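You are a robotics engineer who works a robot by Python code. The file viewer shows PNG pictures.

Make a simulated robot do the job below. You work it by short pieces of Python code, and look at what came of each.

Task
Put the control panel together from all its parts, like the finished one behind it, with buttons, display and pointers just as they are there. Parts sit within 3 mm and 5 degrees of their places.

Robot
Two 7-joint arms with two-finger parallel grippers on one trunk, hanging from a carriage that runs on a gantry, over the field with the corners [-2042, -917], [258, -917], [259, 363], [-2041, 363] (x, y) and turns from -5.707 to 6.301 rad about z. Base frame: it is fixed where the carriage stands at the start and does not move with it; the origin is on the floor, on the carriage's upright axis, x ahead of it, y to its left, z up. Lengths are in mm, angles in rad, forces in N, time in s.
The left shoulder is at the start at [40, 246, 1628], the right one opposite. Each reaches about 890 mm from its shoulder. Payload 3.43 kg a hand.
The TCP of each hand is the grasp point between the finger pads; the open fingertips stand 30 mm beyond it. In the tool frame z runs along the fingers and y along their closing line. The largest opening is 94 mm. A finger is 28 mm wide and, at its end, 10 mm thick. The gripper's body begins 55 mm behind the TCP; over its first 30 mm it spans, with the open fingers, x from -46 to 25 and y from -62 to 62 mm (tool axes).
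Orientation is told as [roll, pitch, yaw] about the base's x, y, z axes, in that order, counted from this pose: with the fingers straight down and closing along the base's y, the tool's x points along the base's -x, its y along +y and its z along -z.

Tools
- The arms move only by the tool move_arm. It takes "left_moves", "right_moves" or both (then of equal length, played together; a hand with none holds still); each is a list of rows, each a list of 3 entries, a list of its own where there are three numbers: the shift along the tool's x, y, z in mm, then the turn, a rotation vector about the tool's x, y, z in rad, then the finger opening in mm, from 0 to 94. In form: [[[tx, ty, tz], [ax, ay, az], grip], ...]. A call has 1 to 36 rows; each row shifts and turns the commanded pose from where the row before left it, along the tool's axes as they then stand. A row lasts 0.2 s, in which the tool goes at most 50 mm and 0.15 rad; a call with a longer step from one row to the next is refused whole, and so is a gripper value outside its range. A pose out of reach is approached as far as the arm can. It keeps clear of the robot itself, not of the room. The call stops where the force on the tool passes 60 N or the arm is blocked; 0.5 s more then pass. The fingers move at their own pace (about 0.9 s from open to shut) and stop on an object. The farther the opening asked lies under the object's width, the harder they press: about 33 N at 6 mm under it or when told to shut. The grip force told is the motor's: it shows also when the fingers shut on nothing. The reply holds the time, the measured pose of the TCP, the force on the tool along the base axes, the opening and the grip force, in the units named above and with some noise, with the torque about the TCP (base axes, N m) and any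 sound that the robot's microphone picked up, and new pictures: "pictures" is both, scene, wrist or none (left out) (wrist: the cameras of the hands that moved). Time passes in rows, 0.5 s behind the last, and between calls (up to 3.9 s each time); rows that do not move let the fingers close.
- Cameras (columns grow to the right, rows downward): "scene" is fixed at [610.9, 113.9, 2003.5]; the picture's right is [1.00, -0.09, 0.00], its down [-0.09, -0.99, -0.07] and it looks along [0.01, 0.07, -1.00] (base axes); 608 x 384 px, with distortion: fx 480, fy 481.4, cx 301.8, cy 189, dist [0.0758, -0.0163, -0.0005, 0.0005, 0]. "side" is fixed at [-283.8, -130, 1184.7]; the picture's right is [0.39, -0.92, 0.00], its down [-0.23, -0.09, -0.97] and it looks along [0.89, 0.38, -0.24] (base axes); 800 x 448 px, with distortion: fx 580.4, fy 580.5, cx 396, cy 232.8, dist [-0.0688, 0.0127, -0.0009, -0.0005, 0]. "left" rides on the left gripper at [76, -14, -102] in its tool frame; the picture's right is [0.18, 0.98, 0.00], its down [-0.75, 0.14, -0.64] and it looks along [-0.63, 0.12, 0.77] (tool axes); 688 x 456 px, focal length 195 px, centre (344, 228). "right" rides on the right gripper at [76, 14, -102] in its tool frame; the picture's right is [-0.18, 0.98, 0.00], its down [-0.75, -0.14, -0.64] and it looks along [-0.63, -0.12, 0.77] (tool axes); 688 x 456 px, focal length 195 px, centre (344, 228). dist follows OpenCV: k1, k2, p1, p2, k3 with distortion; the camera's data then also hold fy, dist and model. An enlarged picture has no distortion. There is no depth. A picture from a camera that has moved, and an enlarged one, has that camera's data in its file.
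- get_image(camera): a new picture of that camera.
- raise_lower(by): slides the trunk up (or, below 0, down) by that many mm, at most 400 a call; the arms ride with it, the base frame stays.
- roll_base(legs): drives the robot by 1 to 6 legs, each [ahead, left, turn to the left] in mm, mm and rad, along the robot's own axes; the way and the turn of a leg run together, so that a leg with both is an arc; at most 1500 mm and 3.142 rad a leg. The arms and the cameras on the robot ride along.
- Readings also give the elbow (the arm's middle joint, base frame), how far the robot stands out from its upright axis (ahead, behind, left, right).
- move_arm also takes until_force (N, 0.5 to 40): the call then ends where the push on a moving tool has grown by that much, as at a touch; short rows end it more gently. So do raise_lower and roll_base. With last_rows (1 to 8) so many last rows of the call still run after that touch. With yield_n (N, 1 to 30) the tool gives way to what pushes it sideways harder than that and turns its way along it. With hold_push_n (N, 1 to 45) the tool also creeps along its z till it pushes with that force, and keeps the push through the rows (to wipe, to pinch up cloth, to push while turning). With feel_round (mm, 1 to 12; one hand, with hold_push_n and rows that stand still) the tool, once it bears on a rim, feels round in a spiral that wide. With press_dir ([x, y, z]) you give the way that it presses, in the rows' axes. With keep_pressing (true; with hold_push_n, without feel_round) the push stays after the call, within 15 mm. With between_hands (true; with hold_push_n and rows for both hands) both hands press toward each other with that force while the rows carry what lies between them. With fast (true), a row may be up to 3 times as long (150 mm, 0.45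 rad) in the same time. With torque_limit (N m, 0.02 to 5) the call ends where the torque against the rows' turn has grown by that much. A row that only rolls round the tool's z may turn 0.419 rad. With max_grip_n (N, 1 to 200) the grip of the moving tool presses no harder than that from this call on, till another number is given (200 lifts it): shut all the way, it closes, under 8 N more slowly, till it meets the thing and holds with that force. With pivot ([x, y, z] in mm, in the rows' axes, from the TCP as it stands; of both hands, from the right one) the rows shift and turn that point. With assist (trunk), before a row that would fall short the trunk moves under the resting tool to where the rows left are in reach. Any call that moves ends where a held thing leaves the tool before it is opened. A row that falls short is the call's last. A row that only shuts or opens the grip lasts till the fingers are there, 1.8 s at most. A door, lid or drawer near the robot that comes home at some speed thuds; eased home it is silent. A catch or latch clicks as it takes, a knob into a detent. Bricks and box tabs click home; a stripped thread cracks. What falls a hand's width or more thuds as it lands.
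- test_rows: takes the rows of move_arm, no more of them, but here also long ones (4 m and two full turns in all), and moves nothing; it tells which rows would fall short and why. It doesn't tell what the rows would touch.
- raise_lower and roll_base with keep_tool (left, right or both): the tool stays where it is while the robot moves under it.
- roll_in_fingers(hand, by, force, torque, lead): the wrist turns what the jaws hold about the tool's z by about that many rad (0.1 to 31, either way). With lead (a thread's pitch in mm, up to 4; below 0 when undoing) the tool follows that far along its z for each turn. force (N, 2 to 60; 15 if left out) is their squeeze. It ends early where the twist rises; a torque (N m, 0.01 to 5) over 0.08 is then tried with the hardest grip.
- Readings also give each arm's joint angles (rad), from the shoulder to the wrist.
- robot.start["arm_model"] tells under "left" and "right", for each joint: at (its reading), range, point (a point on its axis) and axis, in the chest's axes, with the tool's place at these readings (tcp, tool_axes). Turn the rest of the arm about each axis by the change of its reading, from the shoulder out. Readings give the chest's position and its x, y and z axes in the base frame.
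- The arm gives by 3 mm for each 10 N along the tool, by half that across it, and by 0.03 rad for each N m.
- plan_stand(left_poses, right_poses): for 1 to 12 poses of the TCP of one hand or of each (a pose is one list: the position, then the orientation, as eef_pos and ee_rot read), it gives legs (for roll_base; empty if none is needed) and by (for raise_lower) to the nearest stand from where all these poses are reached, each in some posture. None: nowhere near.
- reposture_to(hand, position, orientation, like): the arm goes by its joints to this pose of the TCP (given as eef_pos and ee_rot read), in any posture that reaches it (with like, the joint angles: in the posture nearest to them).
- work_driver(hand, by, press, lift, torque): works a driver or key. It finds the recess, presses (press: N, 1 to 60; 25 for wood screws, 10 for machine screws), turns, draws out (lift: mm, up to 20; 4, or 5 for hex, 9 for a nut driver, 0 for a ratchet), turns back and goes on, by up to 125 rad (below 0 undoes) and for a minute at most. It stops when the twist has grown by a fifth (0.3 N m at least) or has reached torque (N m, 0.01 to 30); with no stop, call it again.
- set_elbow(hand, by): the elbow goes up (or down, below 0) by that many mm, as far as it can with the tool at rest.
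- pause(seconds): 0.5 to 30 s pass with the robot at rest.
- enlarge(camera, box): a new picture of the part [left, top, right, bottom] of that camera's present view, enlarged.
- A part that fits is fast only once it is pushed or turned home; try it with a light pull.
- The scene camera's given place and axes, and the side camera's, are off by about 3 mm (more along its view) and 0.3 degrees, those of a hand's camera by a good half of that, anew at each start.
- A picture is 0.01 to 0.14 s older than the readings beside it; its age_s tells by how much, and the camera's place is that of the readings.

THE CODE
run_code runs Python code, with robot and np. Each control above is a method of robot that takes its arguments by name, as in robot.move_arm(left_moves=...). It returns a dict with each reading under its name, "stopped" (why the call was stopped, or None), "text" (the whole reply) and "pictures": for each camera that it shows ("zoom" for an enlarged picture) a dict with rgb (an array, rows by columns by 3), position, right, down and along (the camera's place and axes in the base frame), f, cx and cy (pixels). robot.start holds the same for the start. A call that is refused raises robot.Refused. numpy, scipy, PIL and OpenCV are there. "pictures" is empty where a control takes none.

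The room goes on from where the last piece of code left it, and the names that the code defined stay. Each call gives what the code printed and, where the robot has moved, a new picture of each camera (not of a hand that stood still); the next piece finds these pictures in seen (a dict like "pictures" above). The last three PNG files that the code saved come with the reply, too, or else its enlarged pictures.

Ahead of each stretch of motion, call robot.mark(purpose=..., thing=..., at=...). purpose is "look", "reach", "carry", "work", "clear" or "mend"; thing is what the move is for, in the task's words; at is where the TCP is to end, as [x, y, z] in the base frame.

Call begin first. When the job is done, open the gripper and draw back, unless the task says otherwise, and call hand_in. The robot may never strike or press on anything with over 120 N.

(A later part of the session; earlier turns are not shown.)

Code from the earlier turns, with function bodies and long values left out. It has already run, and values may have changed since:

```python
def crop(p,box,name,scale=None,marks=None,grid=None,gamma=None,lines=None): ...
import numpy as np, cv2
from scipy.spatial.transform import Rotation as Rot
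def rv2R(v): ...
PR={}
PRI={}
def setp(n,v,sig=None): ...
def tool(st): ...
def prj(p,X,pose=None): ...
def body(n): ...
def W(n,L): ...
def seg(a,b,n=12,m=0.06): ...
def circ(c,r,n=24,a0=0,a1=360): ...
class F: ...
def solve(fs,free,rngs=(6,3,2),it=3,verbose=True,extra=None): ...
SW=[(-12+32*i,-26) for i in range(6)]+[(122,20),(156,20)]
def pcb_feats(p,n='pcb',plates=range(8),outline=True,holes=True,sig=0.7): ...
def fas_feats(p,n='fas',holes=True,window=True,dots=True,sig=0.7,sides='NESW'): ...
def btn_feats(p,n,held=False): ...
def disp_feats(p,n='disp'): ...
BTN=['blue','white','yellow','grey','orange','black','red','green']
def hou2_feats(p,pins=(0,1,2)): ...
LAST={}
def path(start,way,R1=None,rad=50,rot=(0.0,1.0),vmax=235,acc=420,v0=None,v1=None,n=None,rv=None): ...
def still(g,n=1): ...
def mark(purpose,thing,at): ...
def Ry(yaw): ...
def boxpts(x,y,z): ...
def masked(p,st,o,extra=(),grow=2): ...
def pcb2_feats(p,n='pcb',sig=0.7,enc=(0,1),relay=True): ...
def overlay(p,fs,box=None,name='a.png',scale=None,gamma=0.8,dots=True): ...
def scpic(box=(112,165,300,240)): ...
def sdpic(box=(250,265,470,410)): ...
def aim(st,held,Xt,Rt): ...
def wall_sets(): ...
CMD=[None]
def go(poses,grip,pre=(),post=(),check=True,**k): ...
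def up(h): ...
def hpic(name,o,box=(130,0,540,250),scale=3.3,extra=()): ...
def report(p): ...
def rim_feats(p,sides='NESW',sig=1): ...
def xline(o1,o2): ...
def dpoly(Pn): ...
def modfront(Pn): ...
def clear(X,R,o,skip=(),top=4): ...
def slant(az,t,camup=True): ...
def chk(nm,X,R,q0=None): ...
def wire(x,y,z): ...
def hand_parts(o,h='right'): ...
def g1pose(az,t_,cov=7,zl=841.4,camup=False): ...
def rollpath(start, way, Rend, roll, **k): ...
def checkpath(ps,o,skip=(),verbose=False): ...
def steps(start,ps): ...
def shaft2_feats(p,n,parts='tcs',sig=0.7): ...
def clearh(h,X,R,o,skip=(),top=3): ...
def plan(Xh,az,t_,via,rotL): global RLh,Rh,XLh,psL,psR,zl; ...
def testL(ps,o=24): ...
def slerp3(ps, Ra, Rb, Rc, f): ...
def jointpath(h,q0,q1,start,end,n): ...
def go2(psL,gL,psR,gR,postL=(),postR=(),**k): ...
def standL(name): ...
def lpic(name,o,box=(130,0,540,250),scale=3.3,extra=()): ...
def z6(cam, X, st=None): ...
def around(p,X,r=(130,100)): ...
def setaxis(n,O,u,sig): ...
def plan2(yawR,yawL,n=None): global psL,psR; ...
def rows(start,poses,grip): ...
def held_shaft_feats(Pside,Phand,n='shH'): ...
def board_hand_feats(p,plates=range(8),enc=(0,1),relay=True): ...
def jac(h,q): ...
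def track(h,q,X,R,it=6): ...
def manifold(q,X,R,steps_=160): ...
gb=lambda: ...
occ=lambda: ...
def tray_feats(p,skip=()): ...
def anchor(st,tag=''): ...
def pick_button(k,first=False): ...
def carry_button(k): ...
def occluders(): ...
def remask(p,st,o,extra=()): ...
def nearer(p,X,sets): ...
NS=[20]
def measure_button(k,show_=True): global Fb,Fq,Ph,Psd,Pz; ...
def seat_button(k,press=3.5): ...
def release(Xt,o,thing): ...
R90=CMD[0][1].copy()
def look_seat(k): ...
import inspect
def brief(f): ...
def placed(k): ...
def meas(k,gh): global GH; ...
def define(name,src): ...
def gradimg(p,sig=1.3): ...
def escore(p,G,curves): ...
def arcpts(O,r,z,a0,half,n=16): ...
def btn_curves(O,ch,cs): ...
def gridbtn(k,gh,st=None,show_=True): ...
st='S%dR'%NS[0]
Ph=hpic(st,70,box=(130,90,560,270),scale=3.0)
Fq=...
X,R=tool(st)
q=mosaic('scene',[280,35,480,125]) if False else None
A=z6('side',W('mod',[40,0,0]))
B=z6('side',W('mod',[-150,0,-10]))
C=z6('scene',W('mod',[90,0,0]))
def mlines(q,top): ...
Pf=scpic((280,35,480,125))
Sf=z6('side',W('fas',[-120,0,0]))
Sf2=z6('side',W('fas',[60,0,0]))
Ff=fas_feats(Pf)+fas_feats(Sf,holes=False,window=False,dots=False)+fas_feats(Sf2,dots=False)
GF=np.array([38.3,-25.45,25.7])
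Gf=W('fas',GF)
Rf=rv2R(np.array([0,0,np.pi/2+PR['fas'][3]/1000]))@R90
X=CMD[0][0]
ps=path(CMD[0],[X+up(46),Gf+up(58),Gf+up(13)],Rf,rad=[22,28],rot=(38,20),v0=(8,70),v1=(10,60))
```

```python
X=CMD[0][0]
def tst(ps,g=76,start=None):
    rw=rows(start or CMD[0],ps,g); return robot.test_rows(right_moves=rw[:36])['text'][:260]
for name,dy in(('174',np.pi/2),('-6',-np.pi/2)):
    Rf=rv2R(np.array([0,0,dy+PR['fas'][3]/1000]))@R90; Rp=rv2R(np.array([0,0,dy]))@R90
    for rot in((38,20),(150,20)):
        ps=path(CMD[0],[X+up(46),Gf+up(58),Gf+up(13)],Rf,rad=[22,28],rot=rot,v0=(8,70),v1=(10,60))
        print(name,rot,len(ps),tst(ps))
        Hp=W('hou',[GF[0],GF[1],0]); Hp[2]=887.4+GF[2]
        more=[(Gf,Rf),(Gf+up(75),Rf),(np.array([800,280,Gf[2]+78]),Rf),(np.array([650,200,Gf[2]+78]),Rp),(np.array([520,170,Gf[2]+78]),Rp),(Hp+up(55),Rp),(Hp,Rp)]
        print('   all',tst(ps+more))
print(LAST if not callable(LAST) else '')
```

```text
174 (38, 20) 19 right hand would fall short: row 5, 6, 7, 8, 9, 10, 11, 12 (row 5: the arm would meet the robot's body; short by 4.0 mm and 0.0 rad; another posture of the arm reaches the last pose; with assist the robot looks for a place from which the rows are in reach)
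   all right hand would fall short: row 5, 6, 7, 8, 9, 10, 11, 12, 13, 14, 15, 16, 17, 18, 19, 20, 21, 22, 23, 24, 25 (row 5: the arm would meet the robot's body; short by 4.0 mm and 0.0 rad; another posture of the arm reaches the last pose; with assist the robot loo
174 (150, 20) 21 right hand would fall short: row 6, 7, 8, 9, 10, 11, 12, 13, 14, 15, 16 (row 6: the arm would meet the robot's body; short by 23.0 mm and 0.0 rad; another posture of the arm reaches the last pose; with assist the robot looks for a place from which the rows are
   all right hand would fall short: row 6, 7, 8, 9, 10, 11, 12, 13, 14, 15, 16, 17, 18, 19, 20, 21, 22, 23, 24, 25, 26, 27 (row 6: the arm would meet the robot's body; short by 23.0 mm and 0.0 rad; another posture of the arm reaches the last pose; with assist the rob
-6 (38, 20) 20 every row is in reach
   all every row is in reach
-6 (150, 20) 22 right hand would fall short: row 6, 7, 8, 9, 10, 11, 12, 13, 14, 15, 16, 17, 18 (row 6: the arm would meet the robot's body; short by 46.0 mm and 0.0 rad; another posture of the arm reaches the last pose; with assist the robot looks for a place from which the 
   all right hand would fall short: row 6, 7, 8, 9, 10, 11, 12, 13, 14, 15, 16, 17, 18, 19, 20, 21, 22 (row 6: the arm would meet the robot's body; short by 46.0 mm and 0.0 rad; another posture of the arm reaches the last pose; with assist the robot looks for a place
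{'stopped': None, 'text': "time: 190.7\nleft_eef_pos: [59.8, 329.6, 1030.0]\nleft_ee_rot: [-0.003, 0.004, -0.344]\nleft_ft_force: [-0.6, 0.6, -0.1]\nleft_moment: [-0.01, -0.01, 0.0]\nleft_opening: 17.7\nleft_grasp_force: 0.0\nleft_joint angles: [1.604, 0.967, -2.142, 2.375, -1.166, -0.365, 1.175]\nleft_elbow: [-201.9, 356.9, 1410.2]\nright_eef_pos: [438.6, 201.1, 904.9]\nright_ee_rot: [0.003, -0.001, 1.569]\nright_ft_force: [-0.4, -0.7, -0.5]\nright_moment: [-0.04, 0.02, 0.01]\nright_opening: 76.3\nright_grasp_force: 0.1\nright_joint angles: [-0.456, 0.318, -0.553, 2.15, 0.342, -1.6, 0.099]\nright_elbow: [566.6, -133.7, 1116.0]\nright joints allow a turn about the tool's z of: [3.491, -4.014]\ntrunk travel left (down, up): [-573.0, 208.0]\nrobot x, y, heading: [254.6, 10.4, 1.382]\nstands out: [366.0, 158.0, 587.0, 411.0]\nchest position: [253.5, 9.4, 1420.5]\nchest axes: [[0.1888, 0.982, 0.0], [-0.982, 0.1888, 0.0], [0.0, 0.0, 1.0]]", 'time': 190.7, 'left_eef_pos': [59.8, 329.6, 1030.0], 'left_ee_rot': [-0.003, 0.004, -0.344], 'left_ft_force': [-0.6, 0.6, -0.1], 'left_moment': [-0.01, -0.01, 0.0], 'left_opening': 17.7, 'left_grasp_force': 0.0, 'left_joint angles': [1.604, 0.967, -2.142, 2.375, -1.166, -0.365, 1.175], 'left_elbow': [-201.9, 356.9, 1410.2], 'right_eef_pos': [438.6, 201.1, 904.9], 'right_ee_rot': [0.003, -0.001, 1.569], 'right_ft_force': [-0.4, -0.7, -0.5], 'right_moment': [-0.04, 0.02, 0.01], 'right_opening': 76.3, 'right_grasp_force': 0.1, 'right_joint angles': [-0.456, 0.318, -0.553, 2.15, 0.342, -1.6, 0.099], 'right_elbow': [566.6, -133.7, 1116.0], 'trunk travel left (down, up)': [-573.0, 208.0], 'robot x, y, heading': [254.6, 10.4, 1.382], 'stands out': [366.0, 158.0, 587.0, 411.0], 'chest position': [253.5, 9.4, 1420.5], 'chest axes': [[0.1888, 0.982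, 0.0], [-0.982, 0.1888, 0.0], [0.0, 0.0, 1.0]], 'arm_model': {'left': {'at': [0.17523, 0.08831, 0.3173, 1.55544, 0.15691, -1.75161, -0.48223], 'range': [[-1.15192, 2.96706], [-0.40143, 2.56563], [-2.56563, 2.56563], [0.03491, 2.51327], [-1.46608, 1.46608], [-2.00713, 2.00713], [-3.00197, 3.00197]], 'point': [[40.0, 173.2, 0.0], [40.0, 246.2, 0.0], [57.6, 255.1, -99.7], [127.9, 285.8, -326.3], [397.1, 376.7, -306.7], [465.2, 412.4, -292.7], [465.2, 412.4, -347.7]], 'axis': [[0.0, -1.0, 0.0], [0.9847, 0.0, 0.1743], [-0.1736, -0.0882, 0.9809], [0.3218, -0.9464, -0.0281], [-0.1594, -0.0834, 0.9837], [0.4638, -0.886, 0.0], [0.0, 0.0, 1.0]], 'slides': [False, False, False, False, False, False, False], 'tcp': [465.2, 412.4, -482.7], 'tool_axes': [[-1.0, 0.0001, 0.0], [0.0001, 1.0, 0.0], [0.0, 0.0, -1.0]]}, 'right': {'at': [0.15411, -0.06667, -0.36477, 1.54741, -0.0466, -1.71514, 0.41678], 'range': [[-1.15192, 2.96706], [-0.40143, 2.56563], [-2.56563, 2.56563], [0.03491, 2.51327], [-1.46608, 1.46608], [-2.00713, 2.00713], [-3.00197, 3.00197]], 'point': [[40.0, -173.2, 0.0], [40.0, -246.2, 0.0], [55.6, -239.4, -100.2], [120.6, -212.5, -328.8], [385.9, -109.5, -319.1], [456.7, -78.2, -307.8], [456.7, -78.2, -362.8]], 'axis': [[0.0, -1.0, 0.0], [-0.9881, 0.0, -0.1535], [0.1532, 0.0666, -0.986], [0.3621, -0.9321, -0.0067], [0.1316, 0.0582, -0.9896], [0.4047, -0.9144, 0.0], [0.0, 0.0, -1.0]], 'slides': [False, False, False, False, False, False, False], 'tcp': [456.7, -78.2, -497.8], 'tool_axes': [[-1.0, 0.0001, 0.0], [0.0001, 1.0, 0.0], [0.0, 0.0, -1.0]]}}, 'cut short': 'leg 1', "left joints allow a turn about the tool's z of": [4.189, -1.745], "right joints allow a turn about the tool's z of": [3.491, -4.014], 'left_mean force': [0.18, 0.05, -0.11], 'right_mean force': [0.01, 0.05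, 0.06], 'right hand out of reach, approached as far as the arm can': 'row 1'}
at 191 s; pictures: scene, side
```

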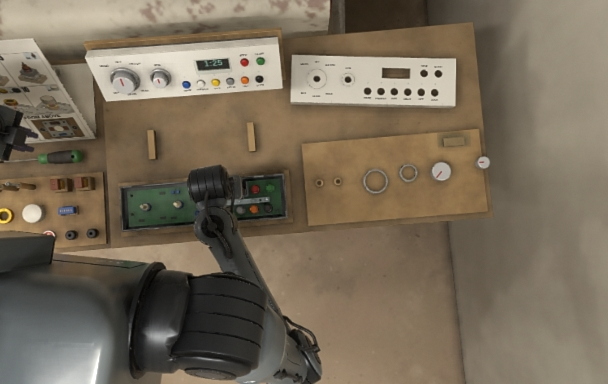

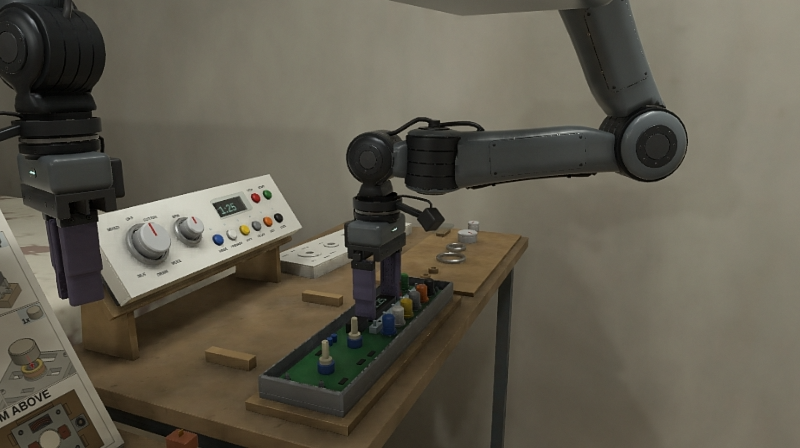

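```python
def tst2(ps,g=76):
    # thin out to fit 36 rows
    rw=rows(CMD[0],ps,g); assert len(rw)<=36,len(rw)
    t=robot.test_rows(right_moves=rw)['text']; return 'OK' if t.startswith('every') else t[23:150]
for name,dy in(('174',np.pi/2),('-6',-np.pi/2)):
    Rf=rv2R(np.array([0,0,dy+PR['fas'][3]/1000]))@R90; Rp=rv2R(np.array([0,0,dy]))@R90
    for via in(None,(600,220),(650,200),(560,300),(700,250)):
      for h in (40,56):
        way=[X+up(h)]+([[*via,X[2]+h]] if via else [])+[Gf+up(h+10),Gf+up(13)]
        ps=path(CMD[0],way,Rf,rad=[20]+([120] if via else [])+[25],rot=(38,20),v0=(8,70),v1=(10,60))
        print(name,via,h,len(ps),tst2(ps))
```

```text
174 None 40 19 OK
174 None 56 19 hort: row 5, 6, 7, 8, 9, 10 (row 5: the arm would meet the robot's body; short by 26.0 mm and 0.052 rad; another posture of the
174 (600, 220) 40 19 OK
174 (600, 220) 56 19 hort: row 6, 7, 8, 9, 10, 11, 12 (row 6: the arm would meet the robot's body; short by 36.0 mm and 0.122 rad; another posture o
174 (650, 200) 40 19 OK
174 (650, 200) 56 20 OK
174 (560, 300) 40 19 hort: row 5, 6, 7, 8, 9, 10, 11 (row 5: the arm would meet the robot's body; short by 4.0 mm and 0.017 rad; another posture of 
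174 (560, 300) 56 19 hort: row 5, 6, 7, 8, 9, 10, 11, 12, 13, 14 (row 5: the arm would meet the robot's body; short by 19.0 mm and 0.035 rad; anothe
174 (700, 250) 40 19 OK
174 (700, 250) 56 19 hort: row 6, 7, 8, 9, 10, 11, 12, 13, 14, 15 (row 6: the arm would meet the robot's body; short by 31.0 mm and 0.105 rad; anoth
-6 None 40 20 OK
-6 None 56 21 OK
-6 (600, 220) 40 20 OK
-6 (600, 220) 56 21 OK
-6 (650, 200) 40 20 OK
-6 (650, 200) 56 21 hort: row 8, 9, 10, 11, 12, 13 (row 8: the arm would meet the robot's body; short by 9.0 mm and 0.035 rad; another posture of t
-6 (560, 300) 40 20 OK
-6 (560, 300) 56 21 OK
-6 (700, 250) 40 20 OK
-6 (700, 250) 56 21 hort: row 8, 9, 10 (row 8: the arm would meet the robot's body; short by 10.0 mm and 0.035 rad; another posture of the arm reac
at 191 s; pictures: scene, side
```

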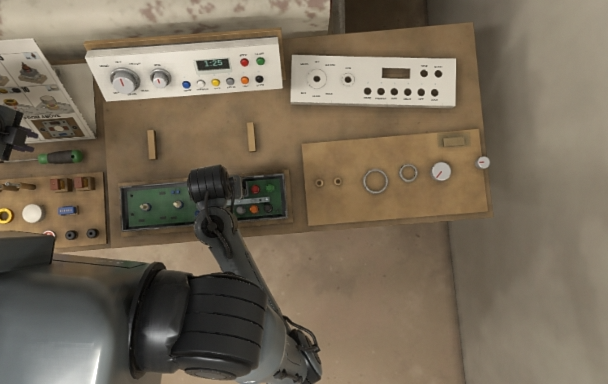

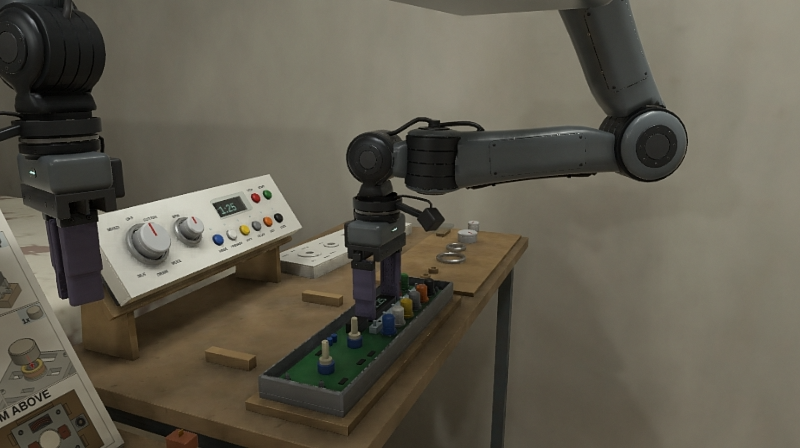

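```python
Rf=rv2R(np.array([0,0,np.pi/2+PR['fas'][3]/1000]))@R90; R180=rv2R(np.array([0,0,np.pi/2]))@R90
ps=path(CMD[0],[X+up(37),Gf+up(44),Gf+up(13)],Rf,rad=[18,22],rot=(28,15),v0=(8,70),v1=(10,60))
Hp=W('hou',[GF[0],GF[1],0]); Hp[2]=887.4+GF[2]
more=[(Gf,Rf),(Gf+up(75),Rf),(np.array([820,330,Gf[2]+78]),Rf),(np.array([760,250,Gf[2]+78]),Rf),(np.array([650,200,Gf[2]+78]),R180),(np.array([580,180,Gf[2]+78]),R180),(np.array([520,170,Gf[2]+78]),R180),(Hp+up(55),R180),(Hp,R180)]
t=tst2(ps+more); print(len(ps),t); assert t=='OK'
mark('reach','front plate',Gf)
r=go(ps,76)
NS[0]+=1; st='S%dR'%NS[0]
Ph=hpic(st,76,box=(130,20,560,270),scale=3.0)
Fq=fas_feats(Ph)
solve(Fq,[st],(16,10,5,3,2),2); report(Ph)
X,R=tool(st); Xf,Rfas=body('fas'); print('tcp in fas',Rfas.T@(X-Xf),'rot',Rot.from_matrix(R@(rv2R(np.array([0,0,np.pi+PR['fas'][3]/1000]))@Ry(0)).T).as_rotvec()*1e3)
overlay(Ph,Fq,None,'h1.png',scale=1.0,gamma=1.0)
q=z6('side',Gf); crop(q,[150,50,650,400],'s1.png',scale=2.2,gamma=0.8)
```

```text
18 OK
t 194.8 stop None | R [843.5, 412.1, 902.2] [0.003, 0.001, 3.034] F [0.1, -0.1, 0.1] M [0.02, 0.0, 0.01] open 76.3 0.1
    ["right joints allow a turn about the tool's z of: [6.283, -2.443]"]
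   rows 18 reading-cmd [ 1.19 -0.71 -0.9 ] [-3.09 -0.67 -0.  ] elbow [618.2, 131.2, 1128.2] chest z 1420.5
n 133 median |r| 0.41 prior 3.8
  S32R [ 1.35  0.33 -1.09 -2.29 -0.99  0.6 ] +- [0.06 0.07 0.09 1.5  1.1  0.6 ]
true [843.67 413.14 902.01] | cmd-true [-1.35 -0.33  1.09] [ 2.3  1.  -0.6] | read-true [-0.17 -1.04  0.19] [-0.8  0.3 -0.6] | cam-true [ 2.86 -0.91  0.13] [-1.  -0.3 -3.1]
tcp in fas [ 39.61 -24.97  37.61] rot [-2.29 -0.98  4.1 ]
at 195 s; pictures: scene, right, side, h1.png, s1.png
```

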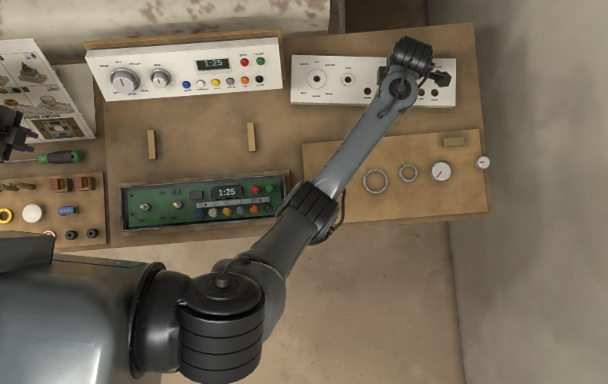

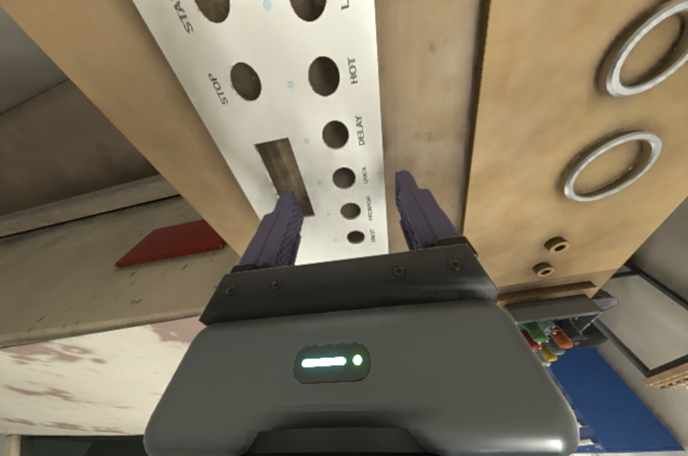

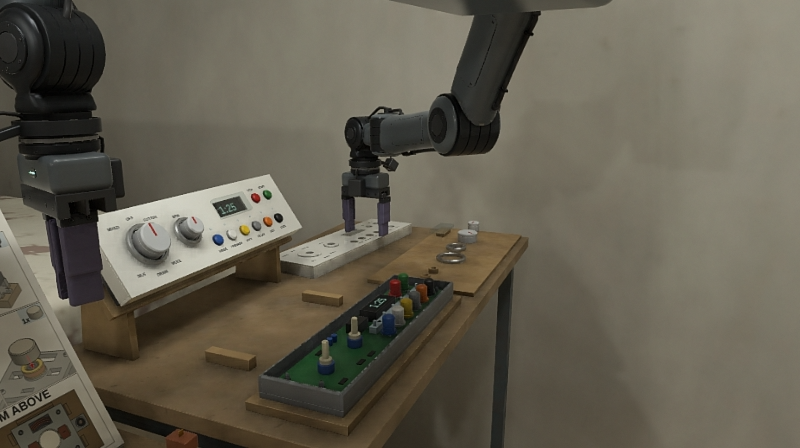

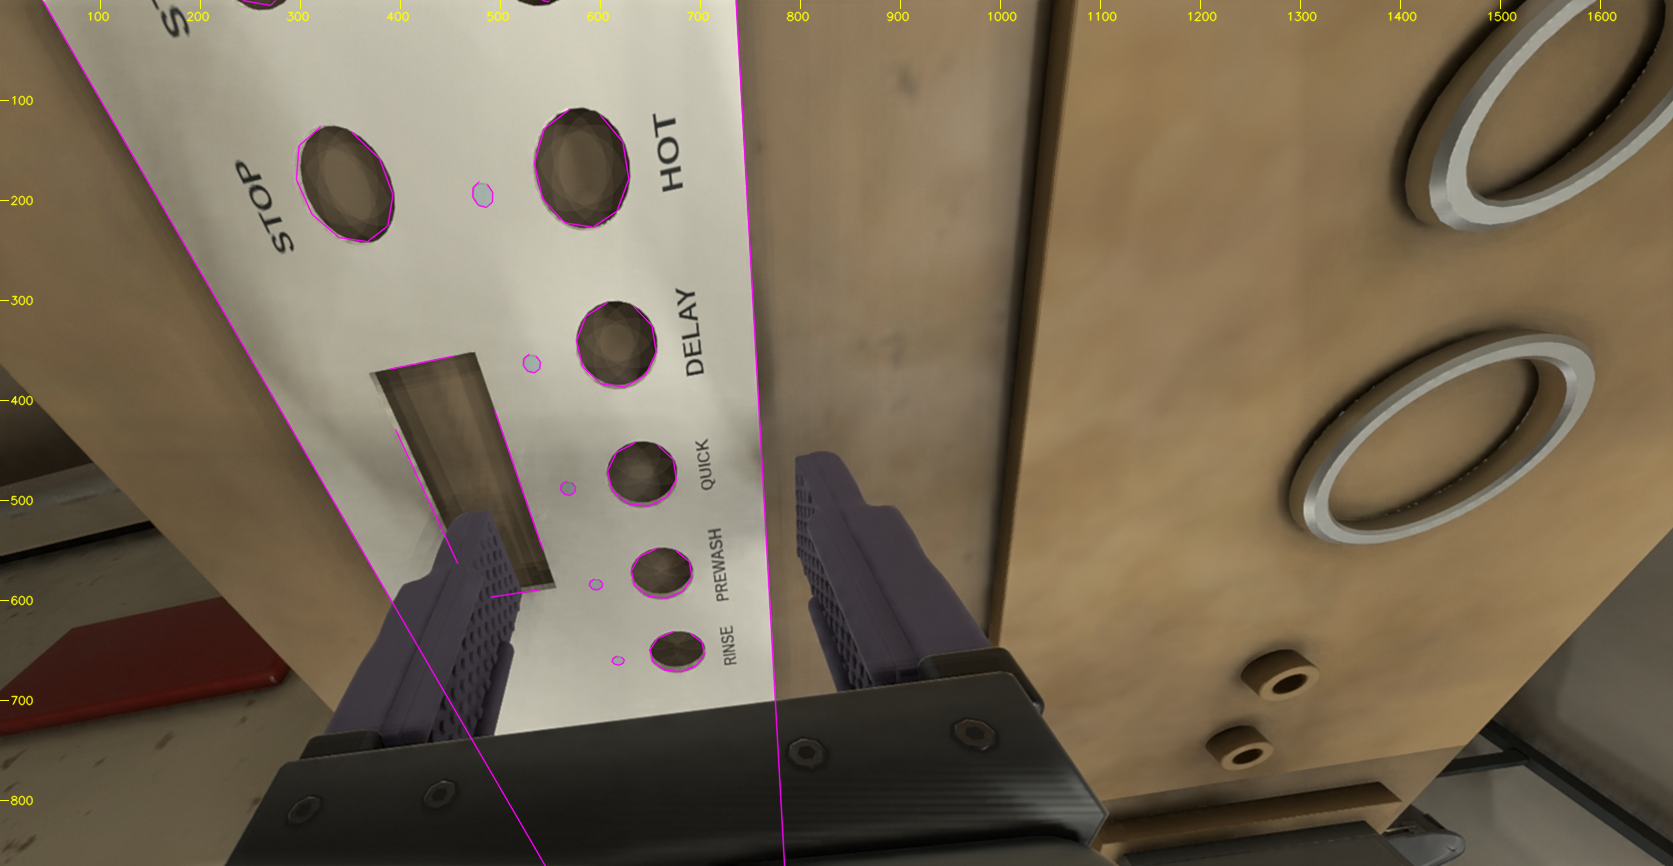

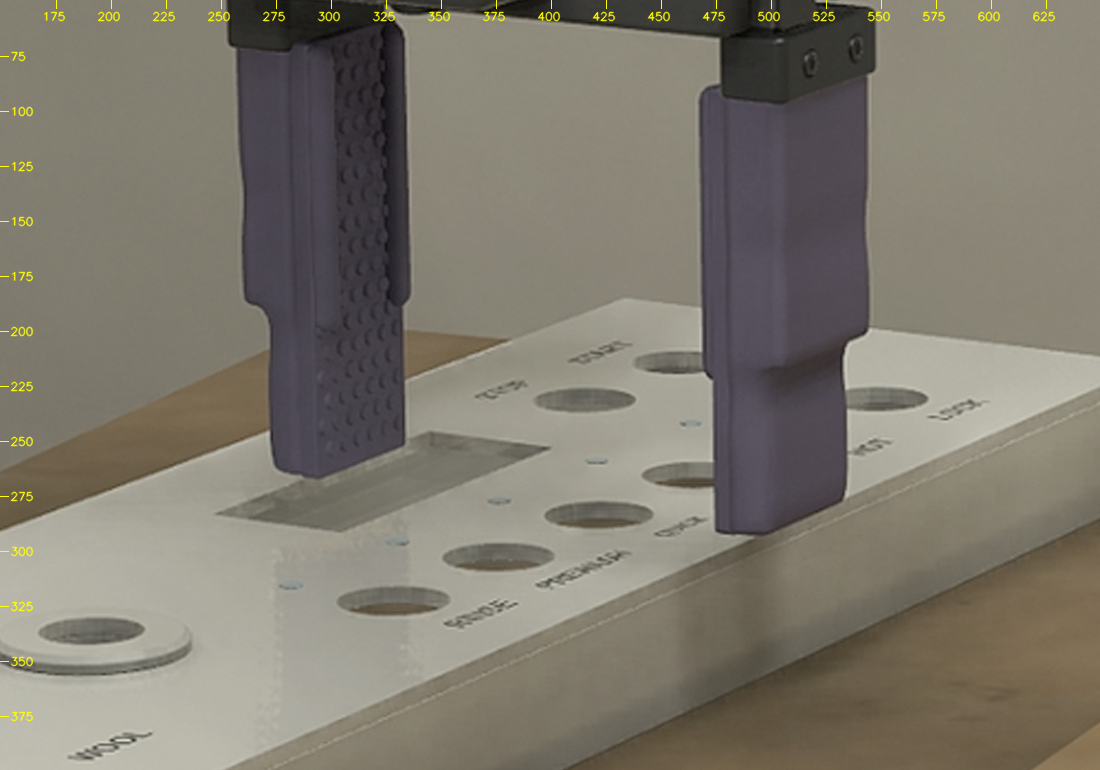

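```python
anchor(st,'fas pick'); STF=st
Pc=scpic(); Pd=sdpic()
Fh=rim_feats(Pc)+hou2_feats(Pd) if False else rim_feats(Pc)
Pcm=remask(Pc,st,76,occluders()); Pdm=remask(Pd,st,76,occluders()+wall_sets()[:2])
Fq=rim_feats(Pc)+pcb_feats(Pcm,'pcbs',holes=False,plates=[])+pcb2_feats(Pcm,'pcbs')+pcb2_feats(Pdm,'pcbs')
print(PR['hou'],PR['pcbs'])
PRI['hou']=(PR['hou'].copy(),np.array([0.5,0.5,0.02,2])); PRI['pcbs']=(PR['pcbs'].copy(),np.array([0.5,0.5,0.02,2]))
solve(Fq,['hou','pcbs'],(5,3,2),2)
Fb=[]
for k in BTN:
    setp('P_'+k,[*W('pcbs',[*SW[BTN.index(k)],3]),0,0,0],[1,1,0.2,0.001,0.001,0.001]); Fb+=btn_feats(Pc,'P_'+k)
solve(Fb,['P_'+k for k in BTN],(5,3,2),2,verbose=False)
for k in BTN: print(k,body('P_'+k)[0]-W('hou',[*SW[BTN.index(k)],5.07]))
setp('dh',[*W('pcbs',[55,19,0.5]),0,0,0],[1,1,0.3,15,0.1,0.1]); Fd=disp_feats(Pc,'dh'); solve(Fd,['dh'],(5,3,2),2); print(body('dh')[0]-W('hou',[55,19,2.07]))
overlay(Pc,Fq+Fb+Fd,None,'c1.png',scale=1.5,gamma=0.7); crop(Pd,[0,0,Pd['rgb'].shape[1],Pd['rgb'].shape[0]],'s1.png',scale=1.1,gamma=0.7)
```

```text
[383.19 182.23 865.34   0.02] [383.83 182.12 867.41  -0.83]
n 384 median |r| 0.26 prior 0.7
  hou [383.08 182.16 865.34  -0.28] +- [0.06 0.05 0.02 0.48]
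  pcbs [383.72 181.96 867.41   0.51] +- [0.03 0.03 0.02 0.3 ]
blue [ 0.75 -0.3  -0.01]
white [ 0.34 -0.11  0.  ]
yellow [ 0.47  0.03 -0.01]
grey [ 0.95  0.09 -0.01]
orange [ 0.74  0.33 -0.01]
black [ 0.95  0.13 -0.  ]
red [ 0.71  0.22 -0.  ]
green [ 0.61  0.27 -0.01]
n 25 median |r| 0.41 prior 0.2
  dh [439.17 200.89 867.92   0.64  -0.     0.  ] +- [0.12 0.08 0.3  3.37 0.1  0.1 ]
[ 1.09 -0.26  0.51]
at 195 s; pictures: s1.png
```

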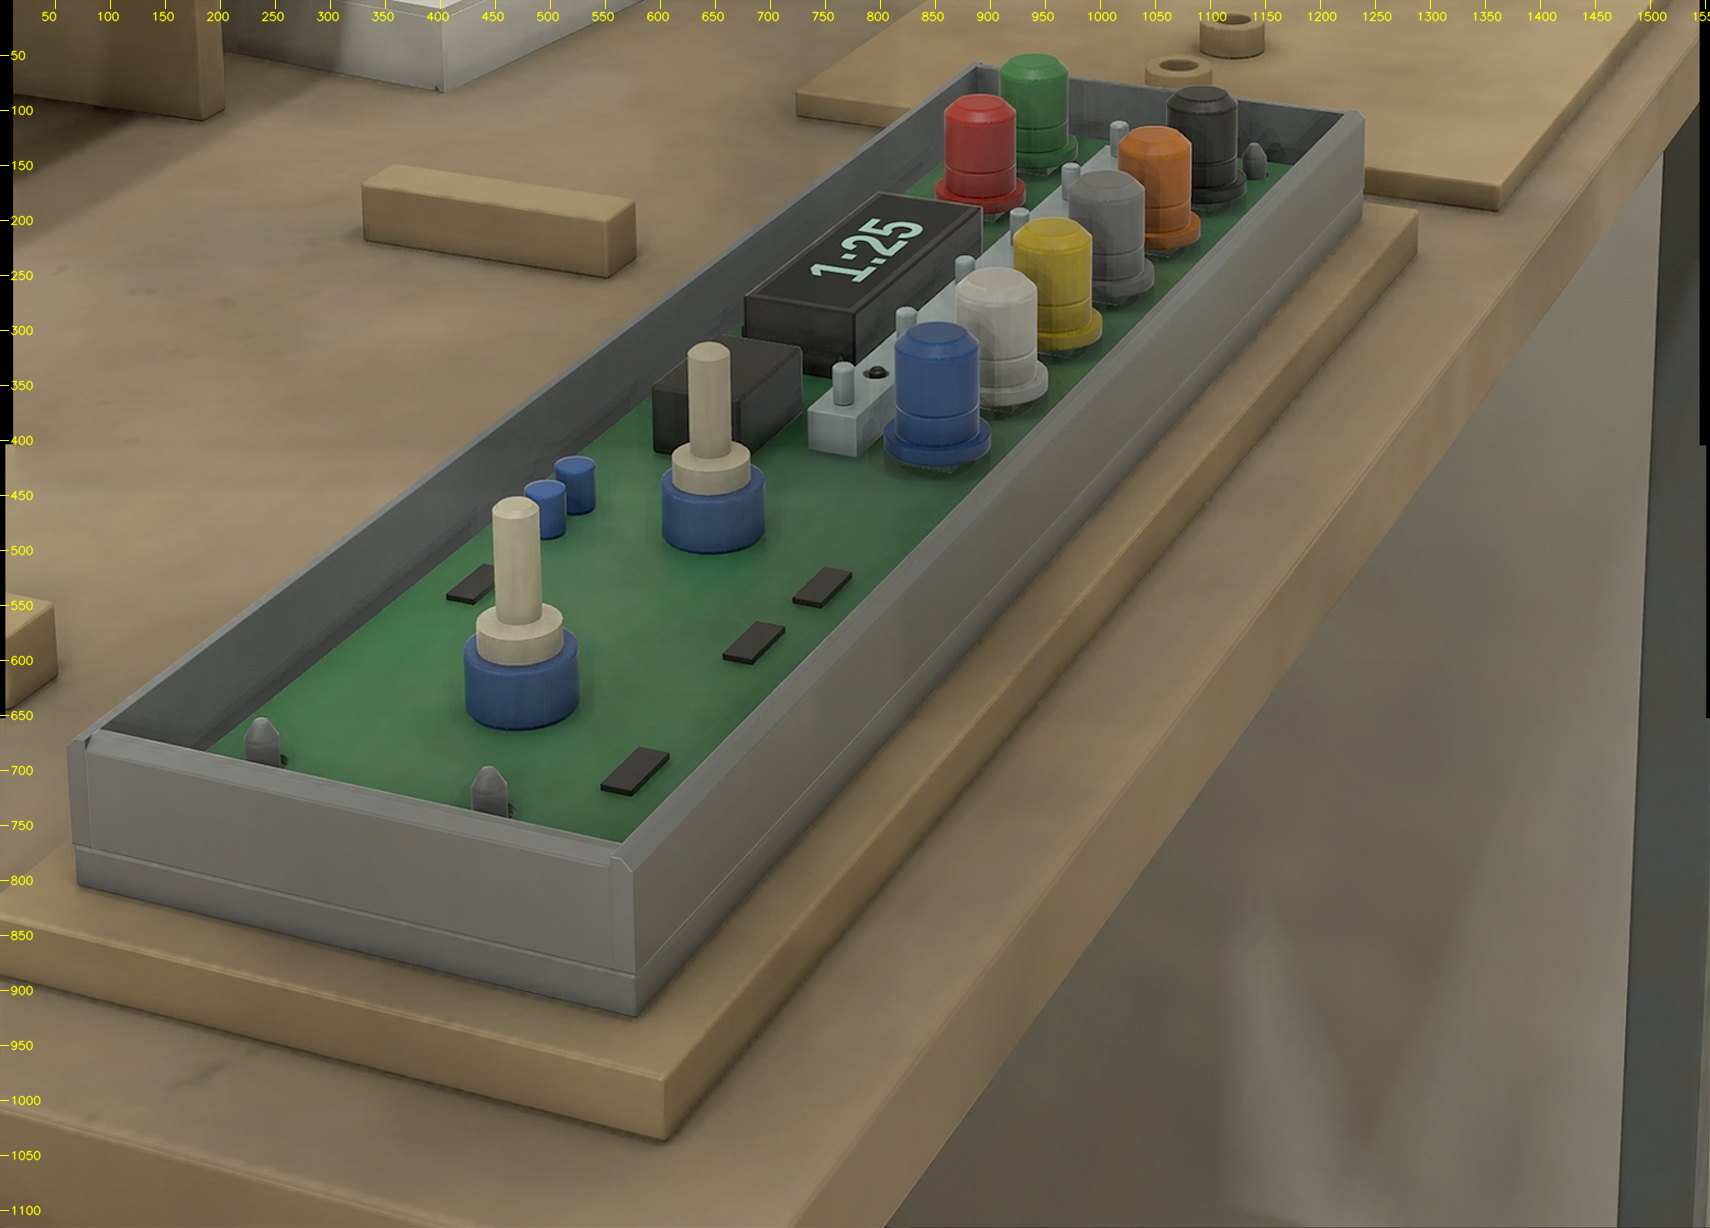

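```python
Gf=W('fas',GF); Rg=rv2R(np.array([1.5,0.5,-4.0])*1e-3)@CMD[0][1]
r=go(path(CMD[0],[Gf],Rg,vmax=45),76,post=still(0),max_grip_n=200,until_force=None) if False else go(path(CMD[0],[Gf],Rg,vmax=45),76,post=still(76)+still(0),max_grip_n=200)
print(r['right_opening'],r['right_grasp_force'],r['right_ft_force'])
assert 59<r['right_opening']<65
mark('carry','front plate',Hp)
r=go(path(CMD[0],[Gf+up(16)],Rg,vmax=50),0,post=still(0,2))
print(r['text'].split('right_eef_pos')[1][:400])
q=z6('side',W('fas',[-120,0,8])); crop(q,[0,0,800,448],'s1.png',scale=1.5,gamma=0.8)
q=z6('side',W('fas',[60,0,8])); crop(q,[0,0,800,448],'s2.png',scale=1.5,gamma=0.8)
```

```text
t 196.8 stop None | R [843.4, 412.7, 890.5] [-0.005, 0.002, 3.032] F [0.2, -0.1, 0.4] M [0.12, 0.09, -0.03] open 62.8 33.1
    ["right joints allow a turn about the tool's z of: [6.283, -2.618]"]
   rows 4 reading-cmd [ 1.09 -0.11  0.4 ] [ 3.25 -3.04  2.  ] elbow [619.7, 132.4, 1129.3] chest z 1420.5
62.8 33.1 [0.2, -0.1, 0.4]
t 197.9 stop None | R [841.6, 411.3, 907.2] [-0.001, -0.001, 3.032] F [0.2, -0.3, -2.1] M [-0.04, -0.07, 0.0] open 62.8 33.1
    ["right joints allow a turn about the tool's z of: [6.283, -2.443]"]
   rows 5 reading-cmd [-0.71 -1.51  1.1 ] [-0.4   0.39  2.  ] elbow [615.8, 132.1, 1128.8] chest z 1420.5
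: [841.6, 411.3, 907.2]
right_ee_rot: [-0.001, -0.001, 3.032]
right_ft_force: [0.2, -0.3, -2.1]
right_mean force: [0.16, 0.2, -2.07]
right_moment: [-0.04, -0.07, 0.0]
right_opening: 62.8
right_grasp_force: 33.1
right_joint angles: [0.387, 0.223, 0.497, 1.127, -0.267, -1.571, -1.925]
right_elbow: [615.8, 132.1, 1128.8]
right joints allow a turn about the tool's z of: [6.283, -2.443]
trunk travel le
at 198 s; pictures: scene, right, side, s1.png, s2.png
```

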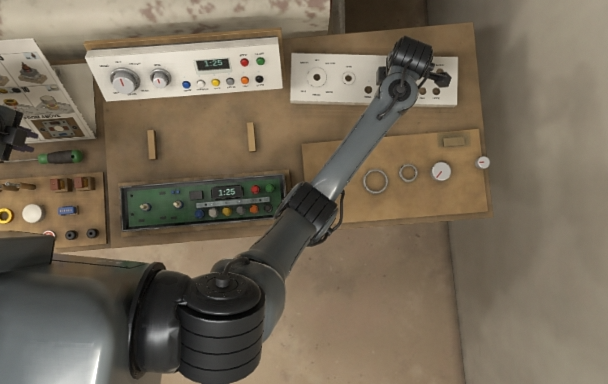

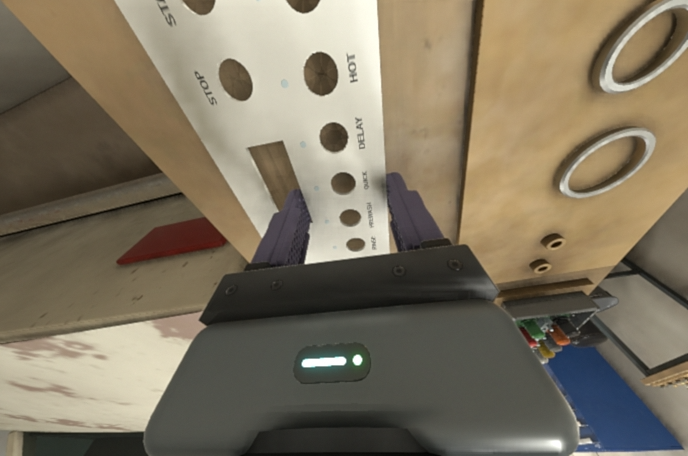

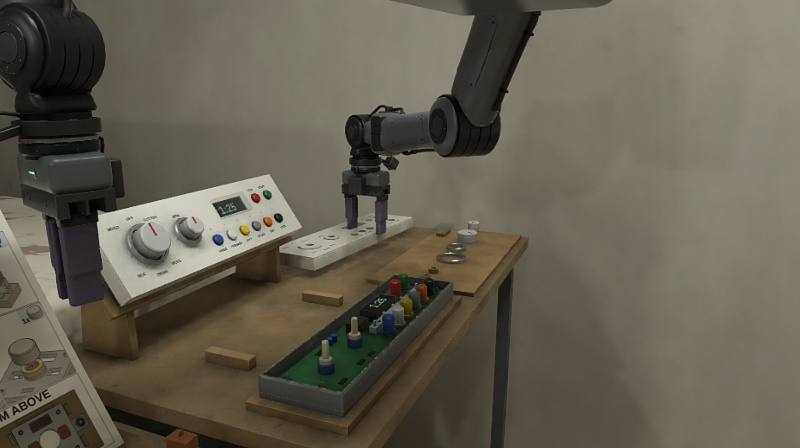

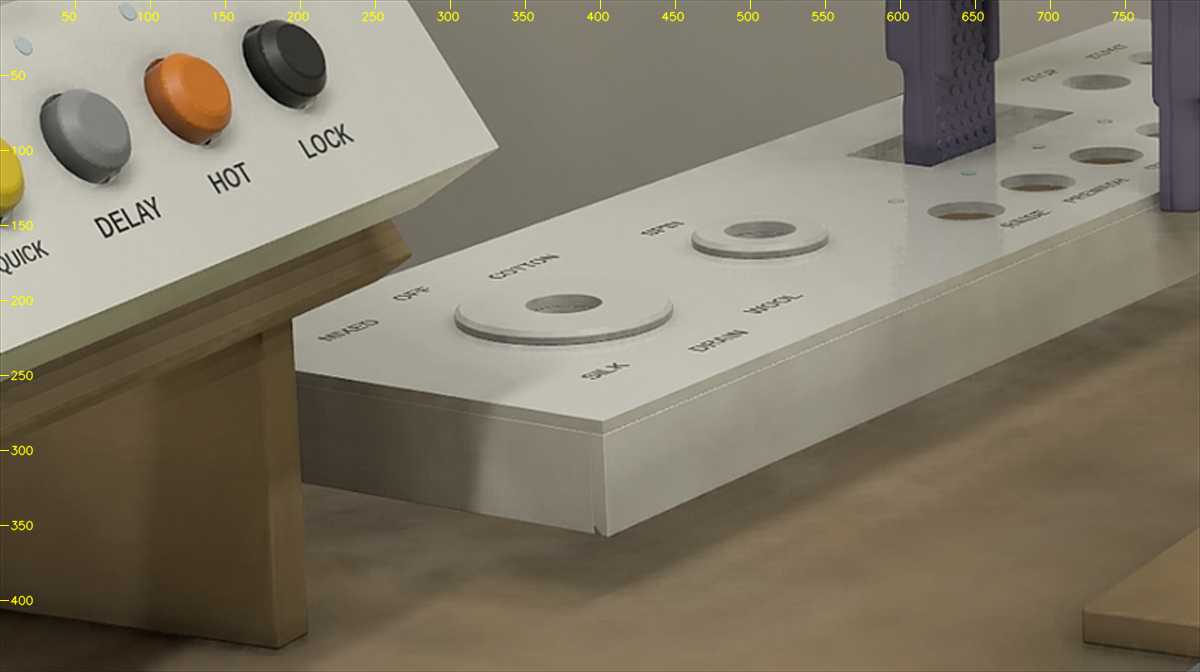

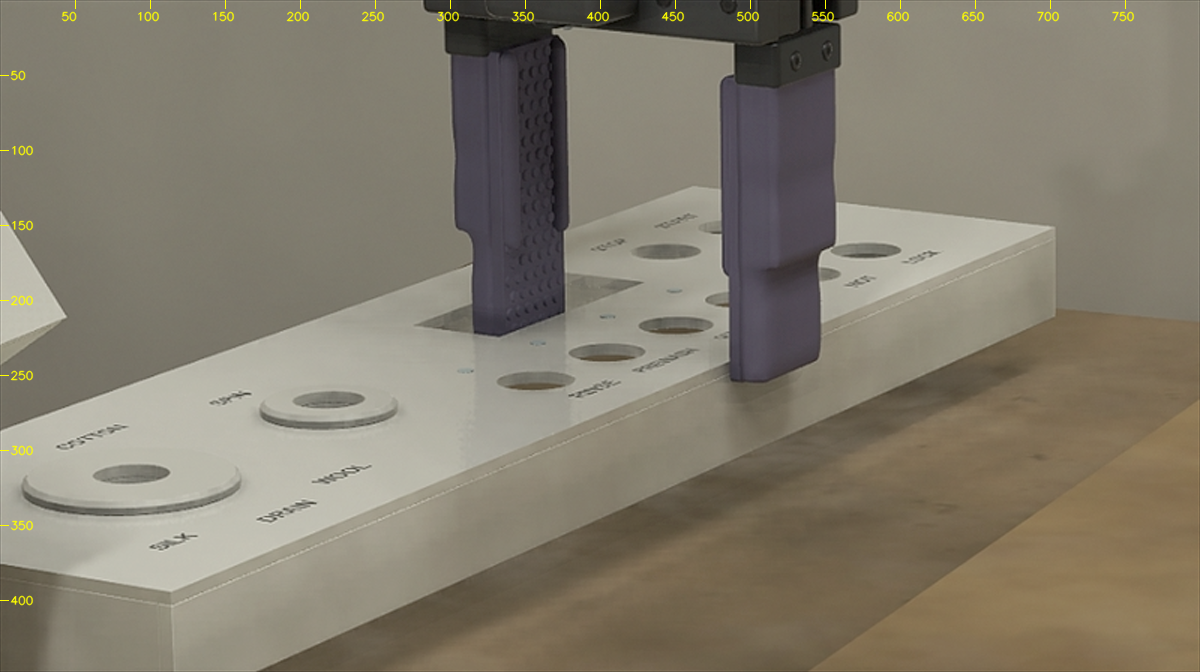

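```python
define('measfas','''
def fas_skirt(p,n):
    return [F(p,(lambda a=a,b=b: W(n,seg(a,b,20))),tag='skirt') for a,b in (([-190,-57.05,-25],[190,-57.05,-25]),([-197.2,-50,-25],[-197.2,50,-25]))]
''')
brief('rect_feats'); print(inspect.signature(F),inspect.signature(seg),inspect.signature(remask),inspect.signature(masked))
NS[0]+=1; st='S%dR'%NS[0]
Ph=hpic(st,62.8,box=(130,20,560,270),scale=3.0)
setp('fh',[*(body('fas')[0]+up(16)),PR['fas'][3],0,0],[3,3,3,10,20,20])
Pf=scpic((280,35,480,125)); Sf=remask(z6('side',W('fh',[-120,0,-8])),st,62.8,[]); Sf2=remask(z6('side',W('fh',[60,0,-8])),st,62.8,[])
Ff=fas_feats(Pf,'fh')+fas_feats(Sf,'fh',holes=False,window=False,dots=False)+fas_feats(Sf2,'fh',dots=False,window=False)+fas_skirt(Sf,'fh')+fas_skirt(Sf2,'fh')
solve(Ff,['fh'],(16,10,6,4,3,2),2)
Fq=fas_feats(Ph,'fh',window=False)+[f for f in tray_feats(Ph) if 'ring' in str(getattr(f,'tag',''))]
solve(Fq+Ff,[st,'fh'],(16,10,5,3,2),2); report(Ph)
X,R=tool(st); Xf,Rfas=body('fh'); print('tcp in fas',Rfas.T@(X-Xf),'rot tool vs fas',Rot.from_matrix(Rfas.T@R@(rv2R(np.array([0,0,np.pi]))@Ry(0)).T).as_rotvec()*1e3)
overlay(Ph,Fq,None,'h1.png',scale=0.8,gamma=1.0); overlay(Sf2,Ff,None,'s1.png',scale=1.5,gamma=0.8)
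```

```text
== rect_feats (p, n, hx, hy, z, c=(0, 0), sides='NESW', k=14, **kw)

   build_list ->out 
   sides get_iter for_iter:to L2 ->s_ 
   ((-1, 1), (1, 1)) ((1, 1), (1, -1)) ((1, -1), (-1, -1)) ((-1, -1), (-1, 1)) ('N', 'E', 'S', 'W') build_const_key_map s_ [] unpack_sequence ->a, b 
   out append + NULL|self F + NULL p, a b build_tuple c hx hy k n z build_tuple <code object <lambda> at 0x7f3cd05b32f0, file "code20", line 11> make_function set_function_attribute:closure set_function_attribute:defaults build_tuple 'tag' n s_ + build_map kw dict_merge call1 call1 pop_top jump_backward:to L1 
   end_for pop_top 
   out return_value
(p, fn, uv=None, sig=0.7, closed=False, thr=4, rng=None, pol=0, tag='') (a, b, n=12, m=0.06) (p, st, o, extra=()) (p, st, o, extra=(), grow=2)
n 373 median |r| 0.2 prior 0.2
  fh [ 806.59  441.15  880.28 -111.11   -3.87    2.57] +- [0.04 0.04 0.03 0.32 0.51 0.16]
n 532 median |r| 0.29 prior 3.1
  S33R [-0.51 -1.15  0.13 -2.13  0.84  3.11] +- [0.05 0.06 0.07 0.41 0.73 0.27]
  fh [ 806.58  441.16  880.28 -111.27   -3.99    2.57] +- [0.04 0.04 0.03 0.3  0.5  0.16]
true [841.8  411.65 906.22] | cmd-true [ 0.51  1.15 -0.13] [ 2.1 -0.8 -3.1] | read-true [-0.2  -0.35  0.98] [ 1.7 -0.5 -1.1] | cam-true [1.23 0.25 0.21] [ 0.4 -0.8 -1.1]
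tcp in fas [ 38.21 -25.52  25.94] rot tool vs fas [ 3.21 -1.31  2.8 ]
at 198 s; pictures: h1.png, s1.png
```

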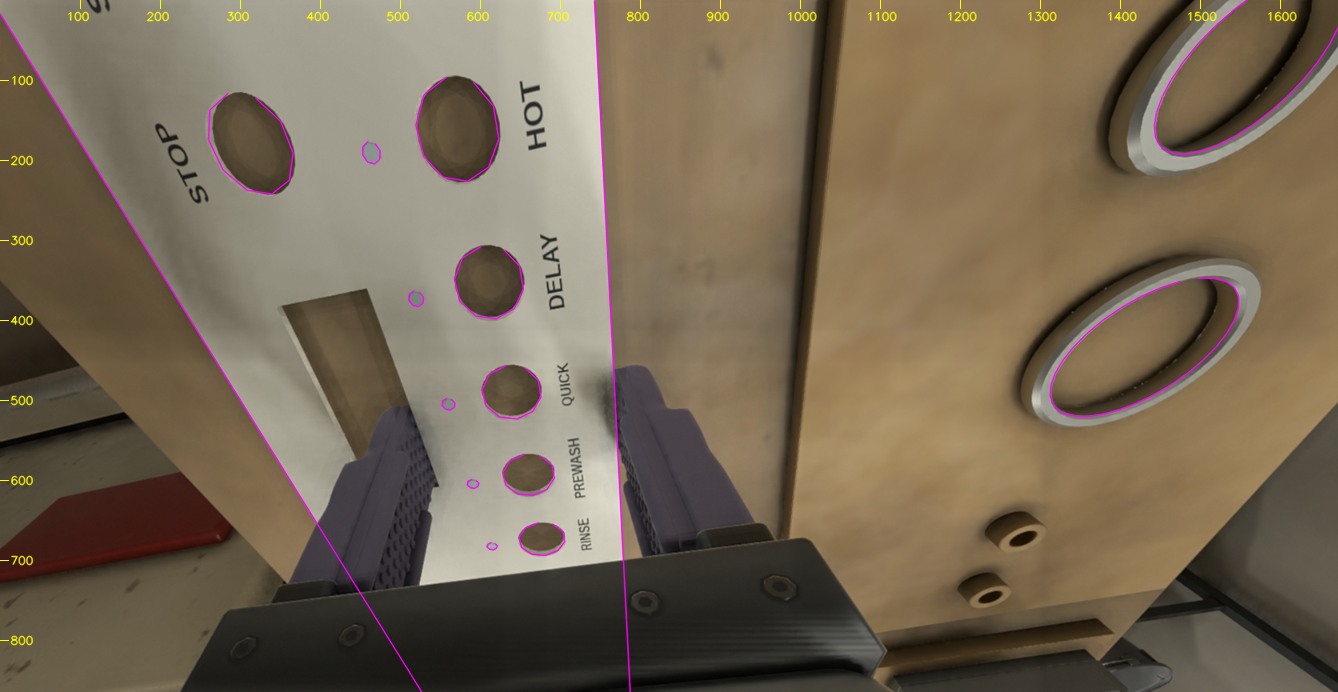

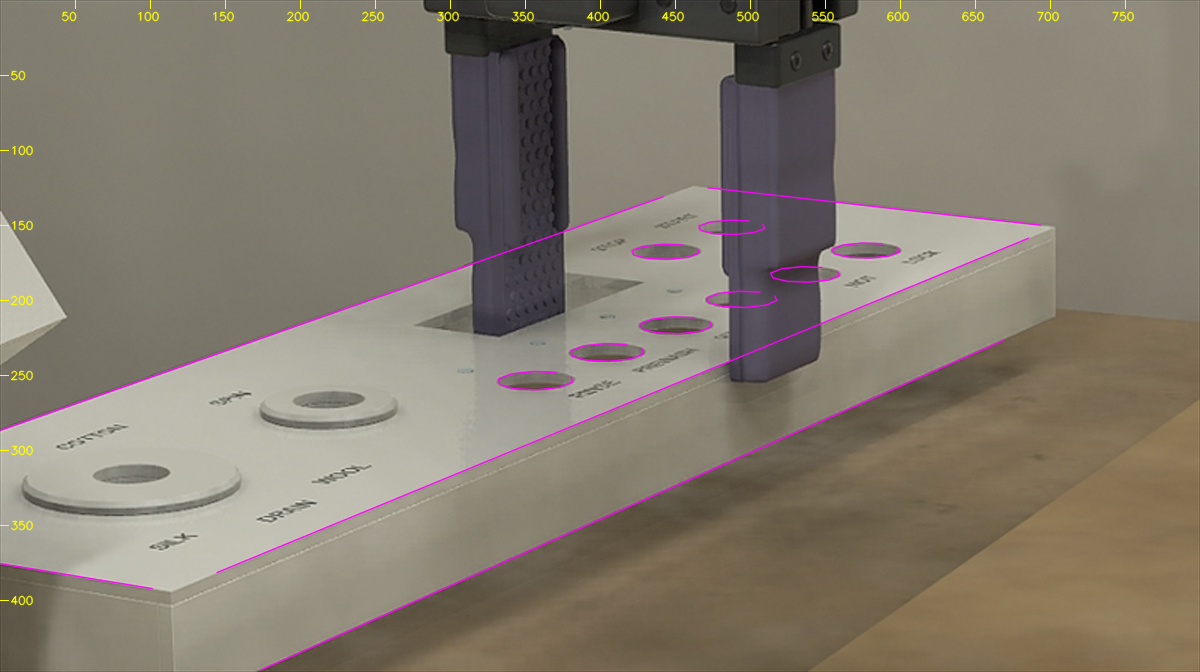

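```python
anchor(st,'fas lift')
X,R=tool(st); Xf,Rfas=body('fh'); Tloc=(R.T@(Xf-X),R.T@Rfas)
FT=np.array([383.45,182.15,887.4]); Xa,Ra=aim(st,'fh',FT,np.eye(3))
Rc=Ra@R.T@CMD[0][1]      # same relative turn applied to the commanded orientation
zt=Xa[2]+53
ps=path(CMD[0],[[X[0]+3,X[1]-12,zt-8],[X[0]+2,215,zt],[Xa[0],Xa[1],zt],Xa+up(25)],Rc,rad=[30,110,14],rot=(110,120),vmax=200,acc=330,v1=(10,45))
box=boxpts((-197.2,197.2),(-57,57),(-25,0)); edge=np.vstack([seg([-197.2,57,z],[197.2,57,z],40,0) for z in(0,-25)]+[seg([-197.2,-57,z],[-197.2,57,z],12,0) for z in(0,-25)])
for Xp,Rp in ps:
    P=Xp+Rp@Tloc[0]+edge@(Rp@Tloc[1]).T
    gap=np.hypot(np.maximum(P[:,0]-603,0),np.maximum(417-P[:,1],0)).min()
    print(Xp.round(0),'gap to model %.0f'%gap,'skirt z %.0f'%P[:,2].min(),'left x %.0f'%P[:,0].min())
print(len(ps),tst2(ps,0))
```

```text
[842. 410. 913.] gap to model 3 skirt z 861 left x 605
[843. 406. 932.] gap to model 5 skirt z 880 left x 606
[844. 393. 952.] gap to model 7 skirt z 901 left x 607
[845. 368. 960.] gap to model 10 skirt z 908 left x 607
[844. 331. 961.] gap to model 14 skirt z 910 left x 607
[844. 297. 963.] gap to model 20 skirt z 911 left x 606
[838. 268. 964.] gap to model 43 skirt z 913 left x 601
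[825. 244. 965.] gap to model 68 skirt z 914 left x 588
[805. 225. 966.] gap to model 90 skirt z 914 left x 568
[779. 211. 966.] gap to model 106 skirt z 915 left x 541
[747. 202. 966.] gap to model 117 skirt z 915 left x 510
[708. 196. 966.] gap to model 126 skirt z 915 left x 471
[668. 191. 966.] gap to model 134 skirt z 915 left x 432
[629. 185. 966.] gap to model 143 skirt z 915 left x 393
[589. 180. 966.] gap to model 152 skirt z 915 left x 353
[549. 174. 966.] gap to model 159 skirt z 915 left x 314
[510. 169. 966.] gap to model 165 skirt z 915 left x 274
[473. 164. 966.] gap to model 170 skirt z 915 left x 238
[446. 160. 966.] gap to model 174 skirt z 915 left x 210
[428. 157. 965.] gap to model 176 skirt z 914 left x 192
[422. 157. 953.] gap to model 177 skirt z 902 left x 186
[422. 157. 943.] gap to model 177 skirt z 892 left x 186
[422. 157. 938.] gap to model 177 skirt z 887 left x 186
23 OK
at 198 s; pictures: scene, side
```

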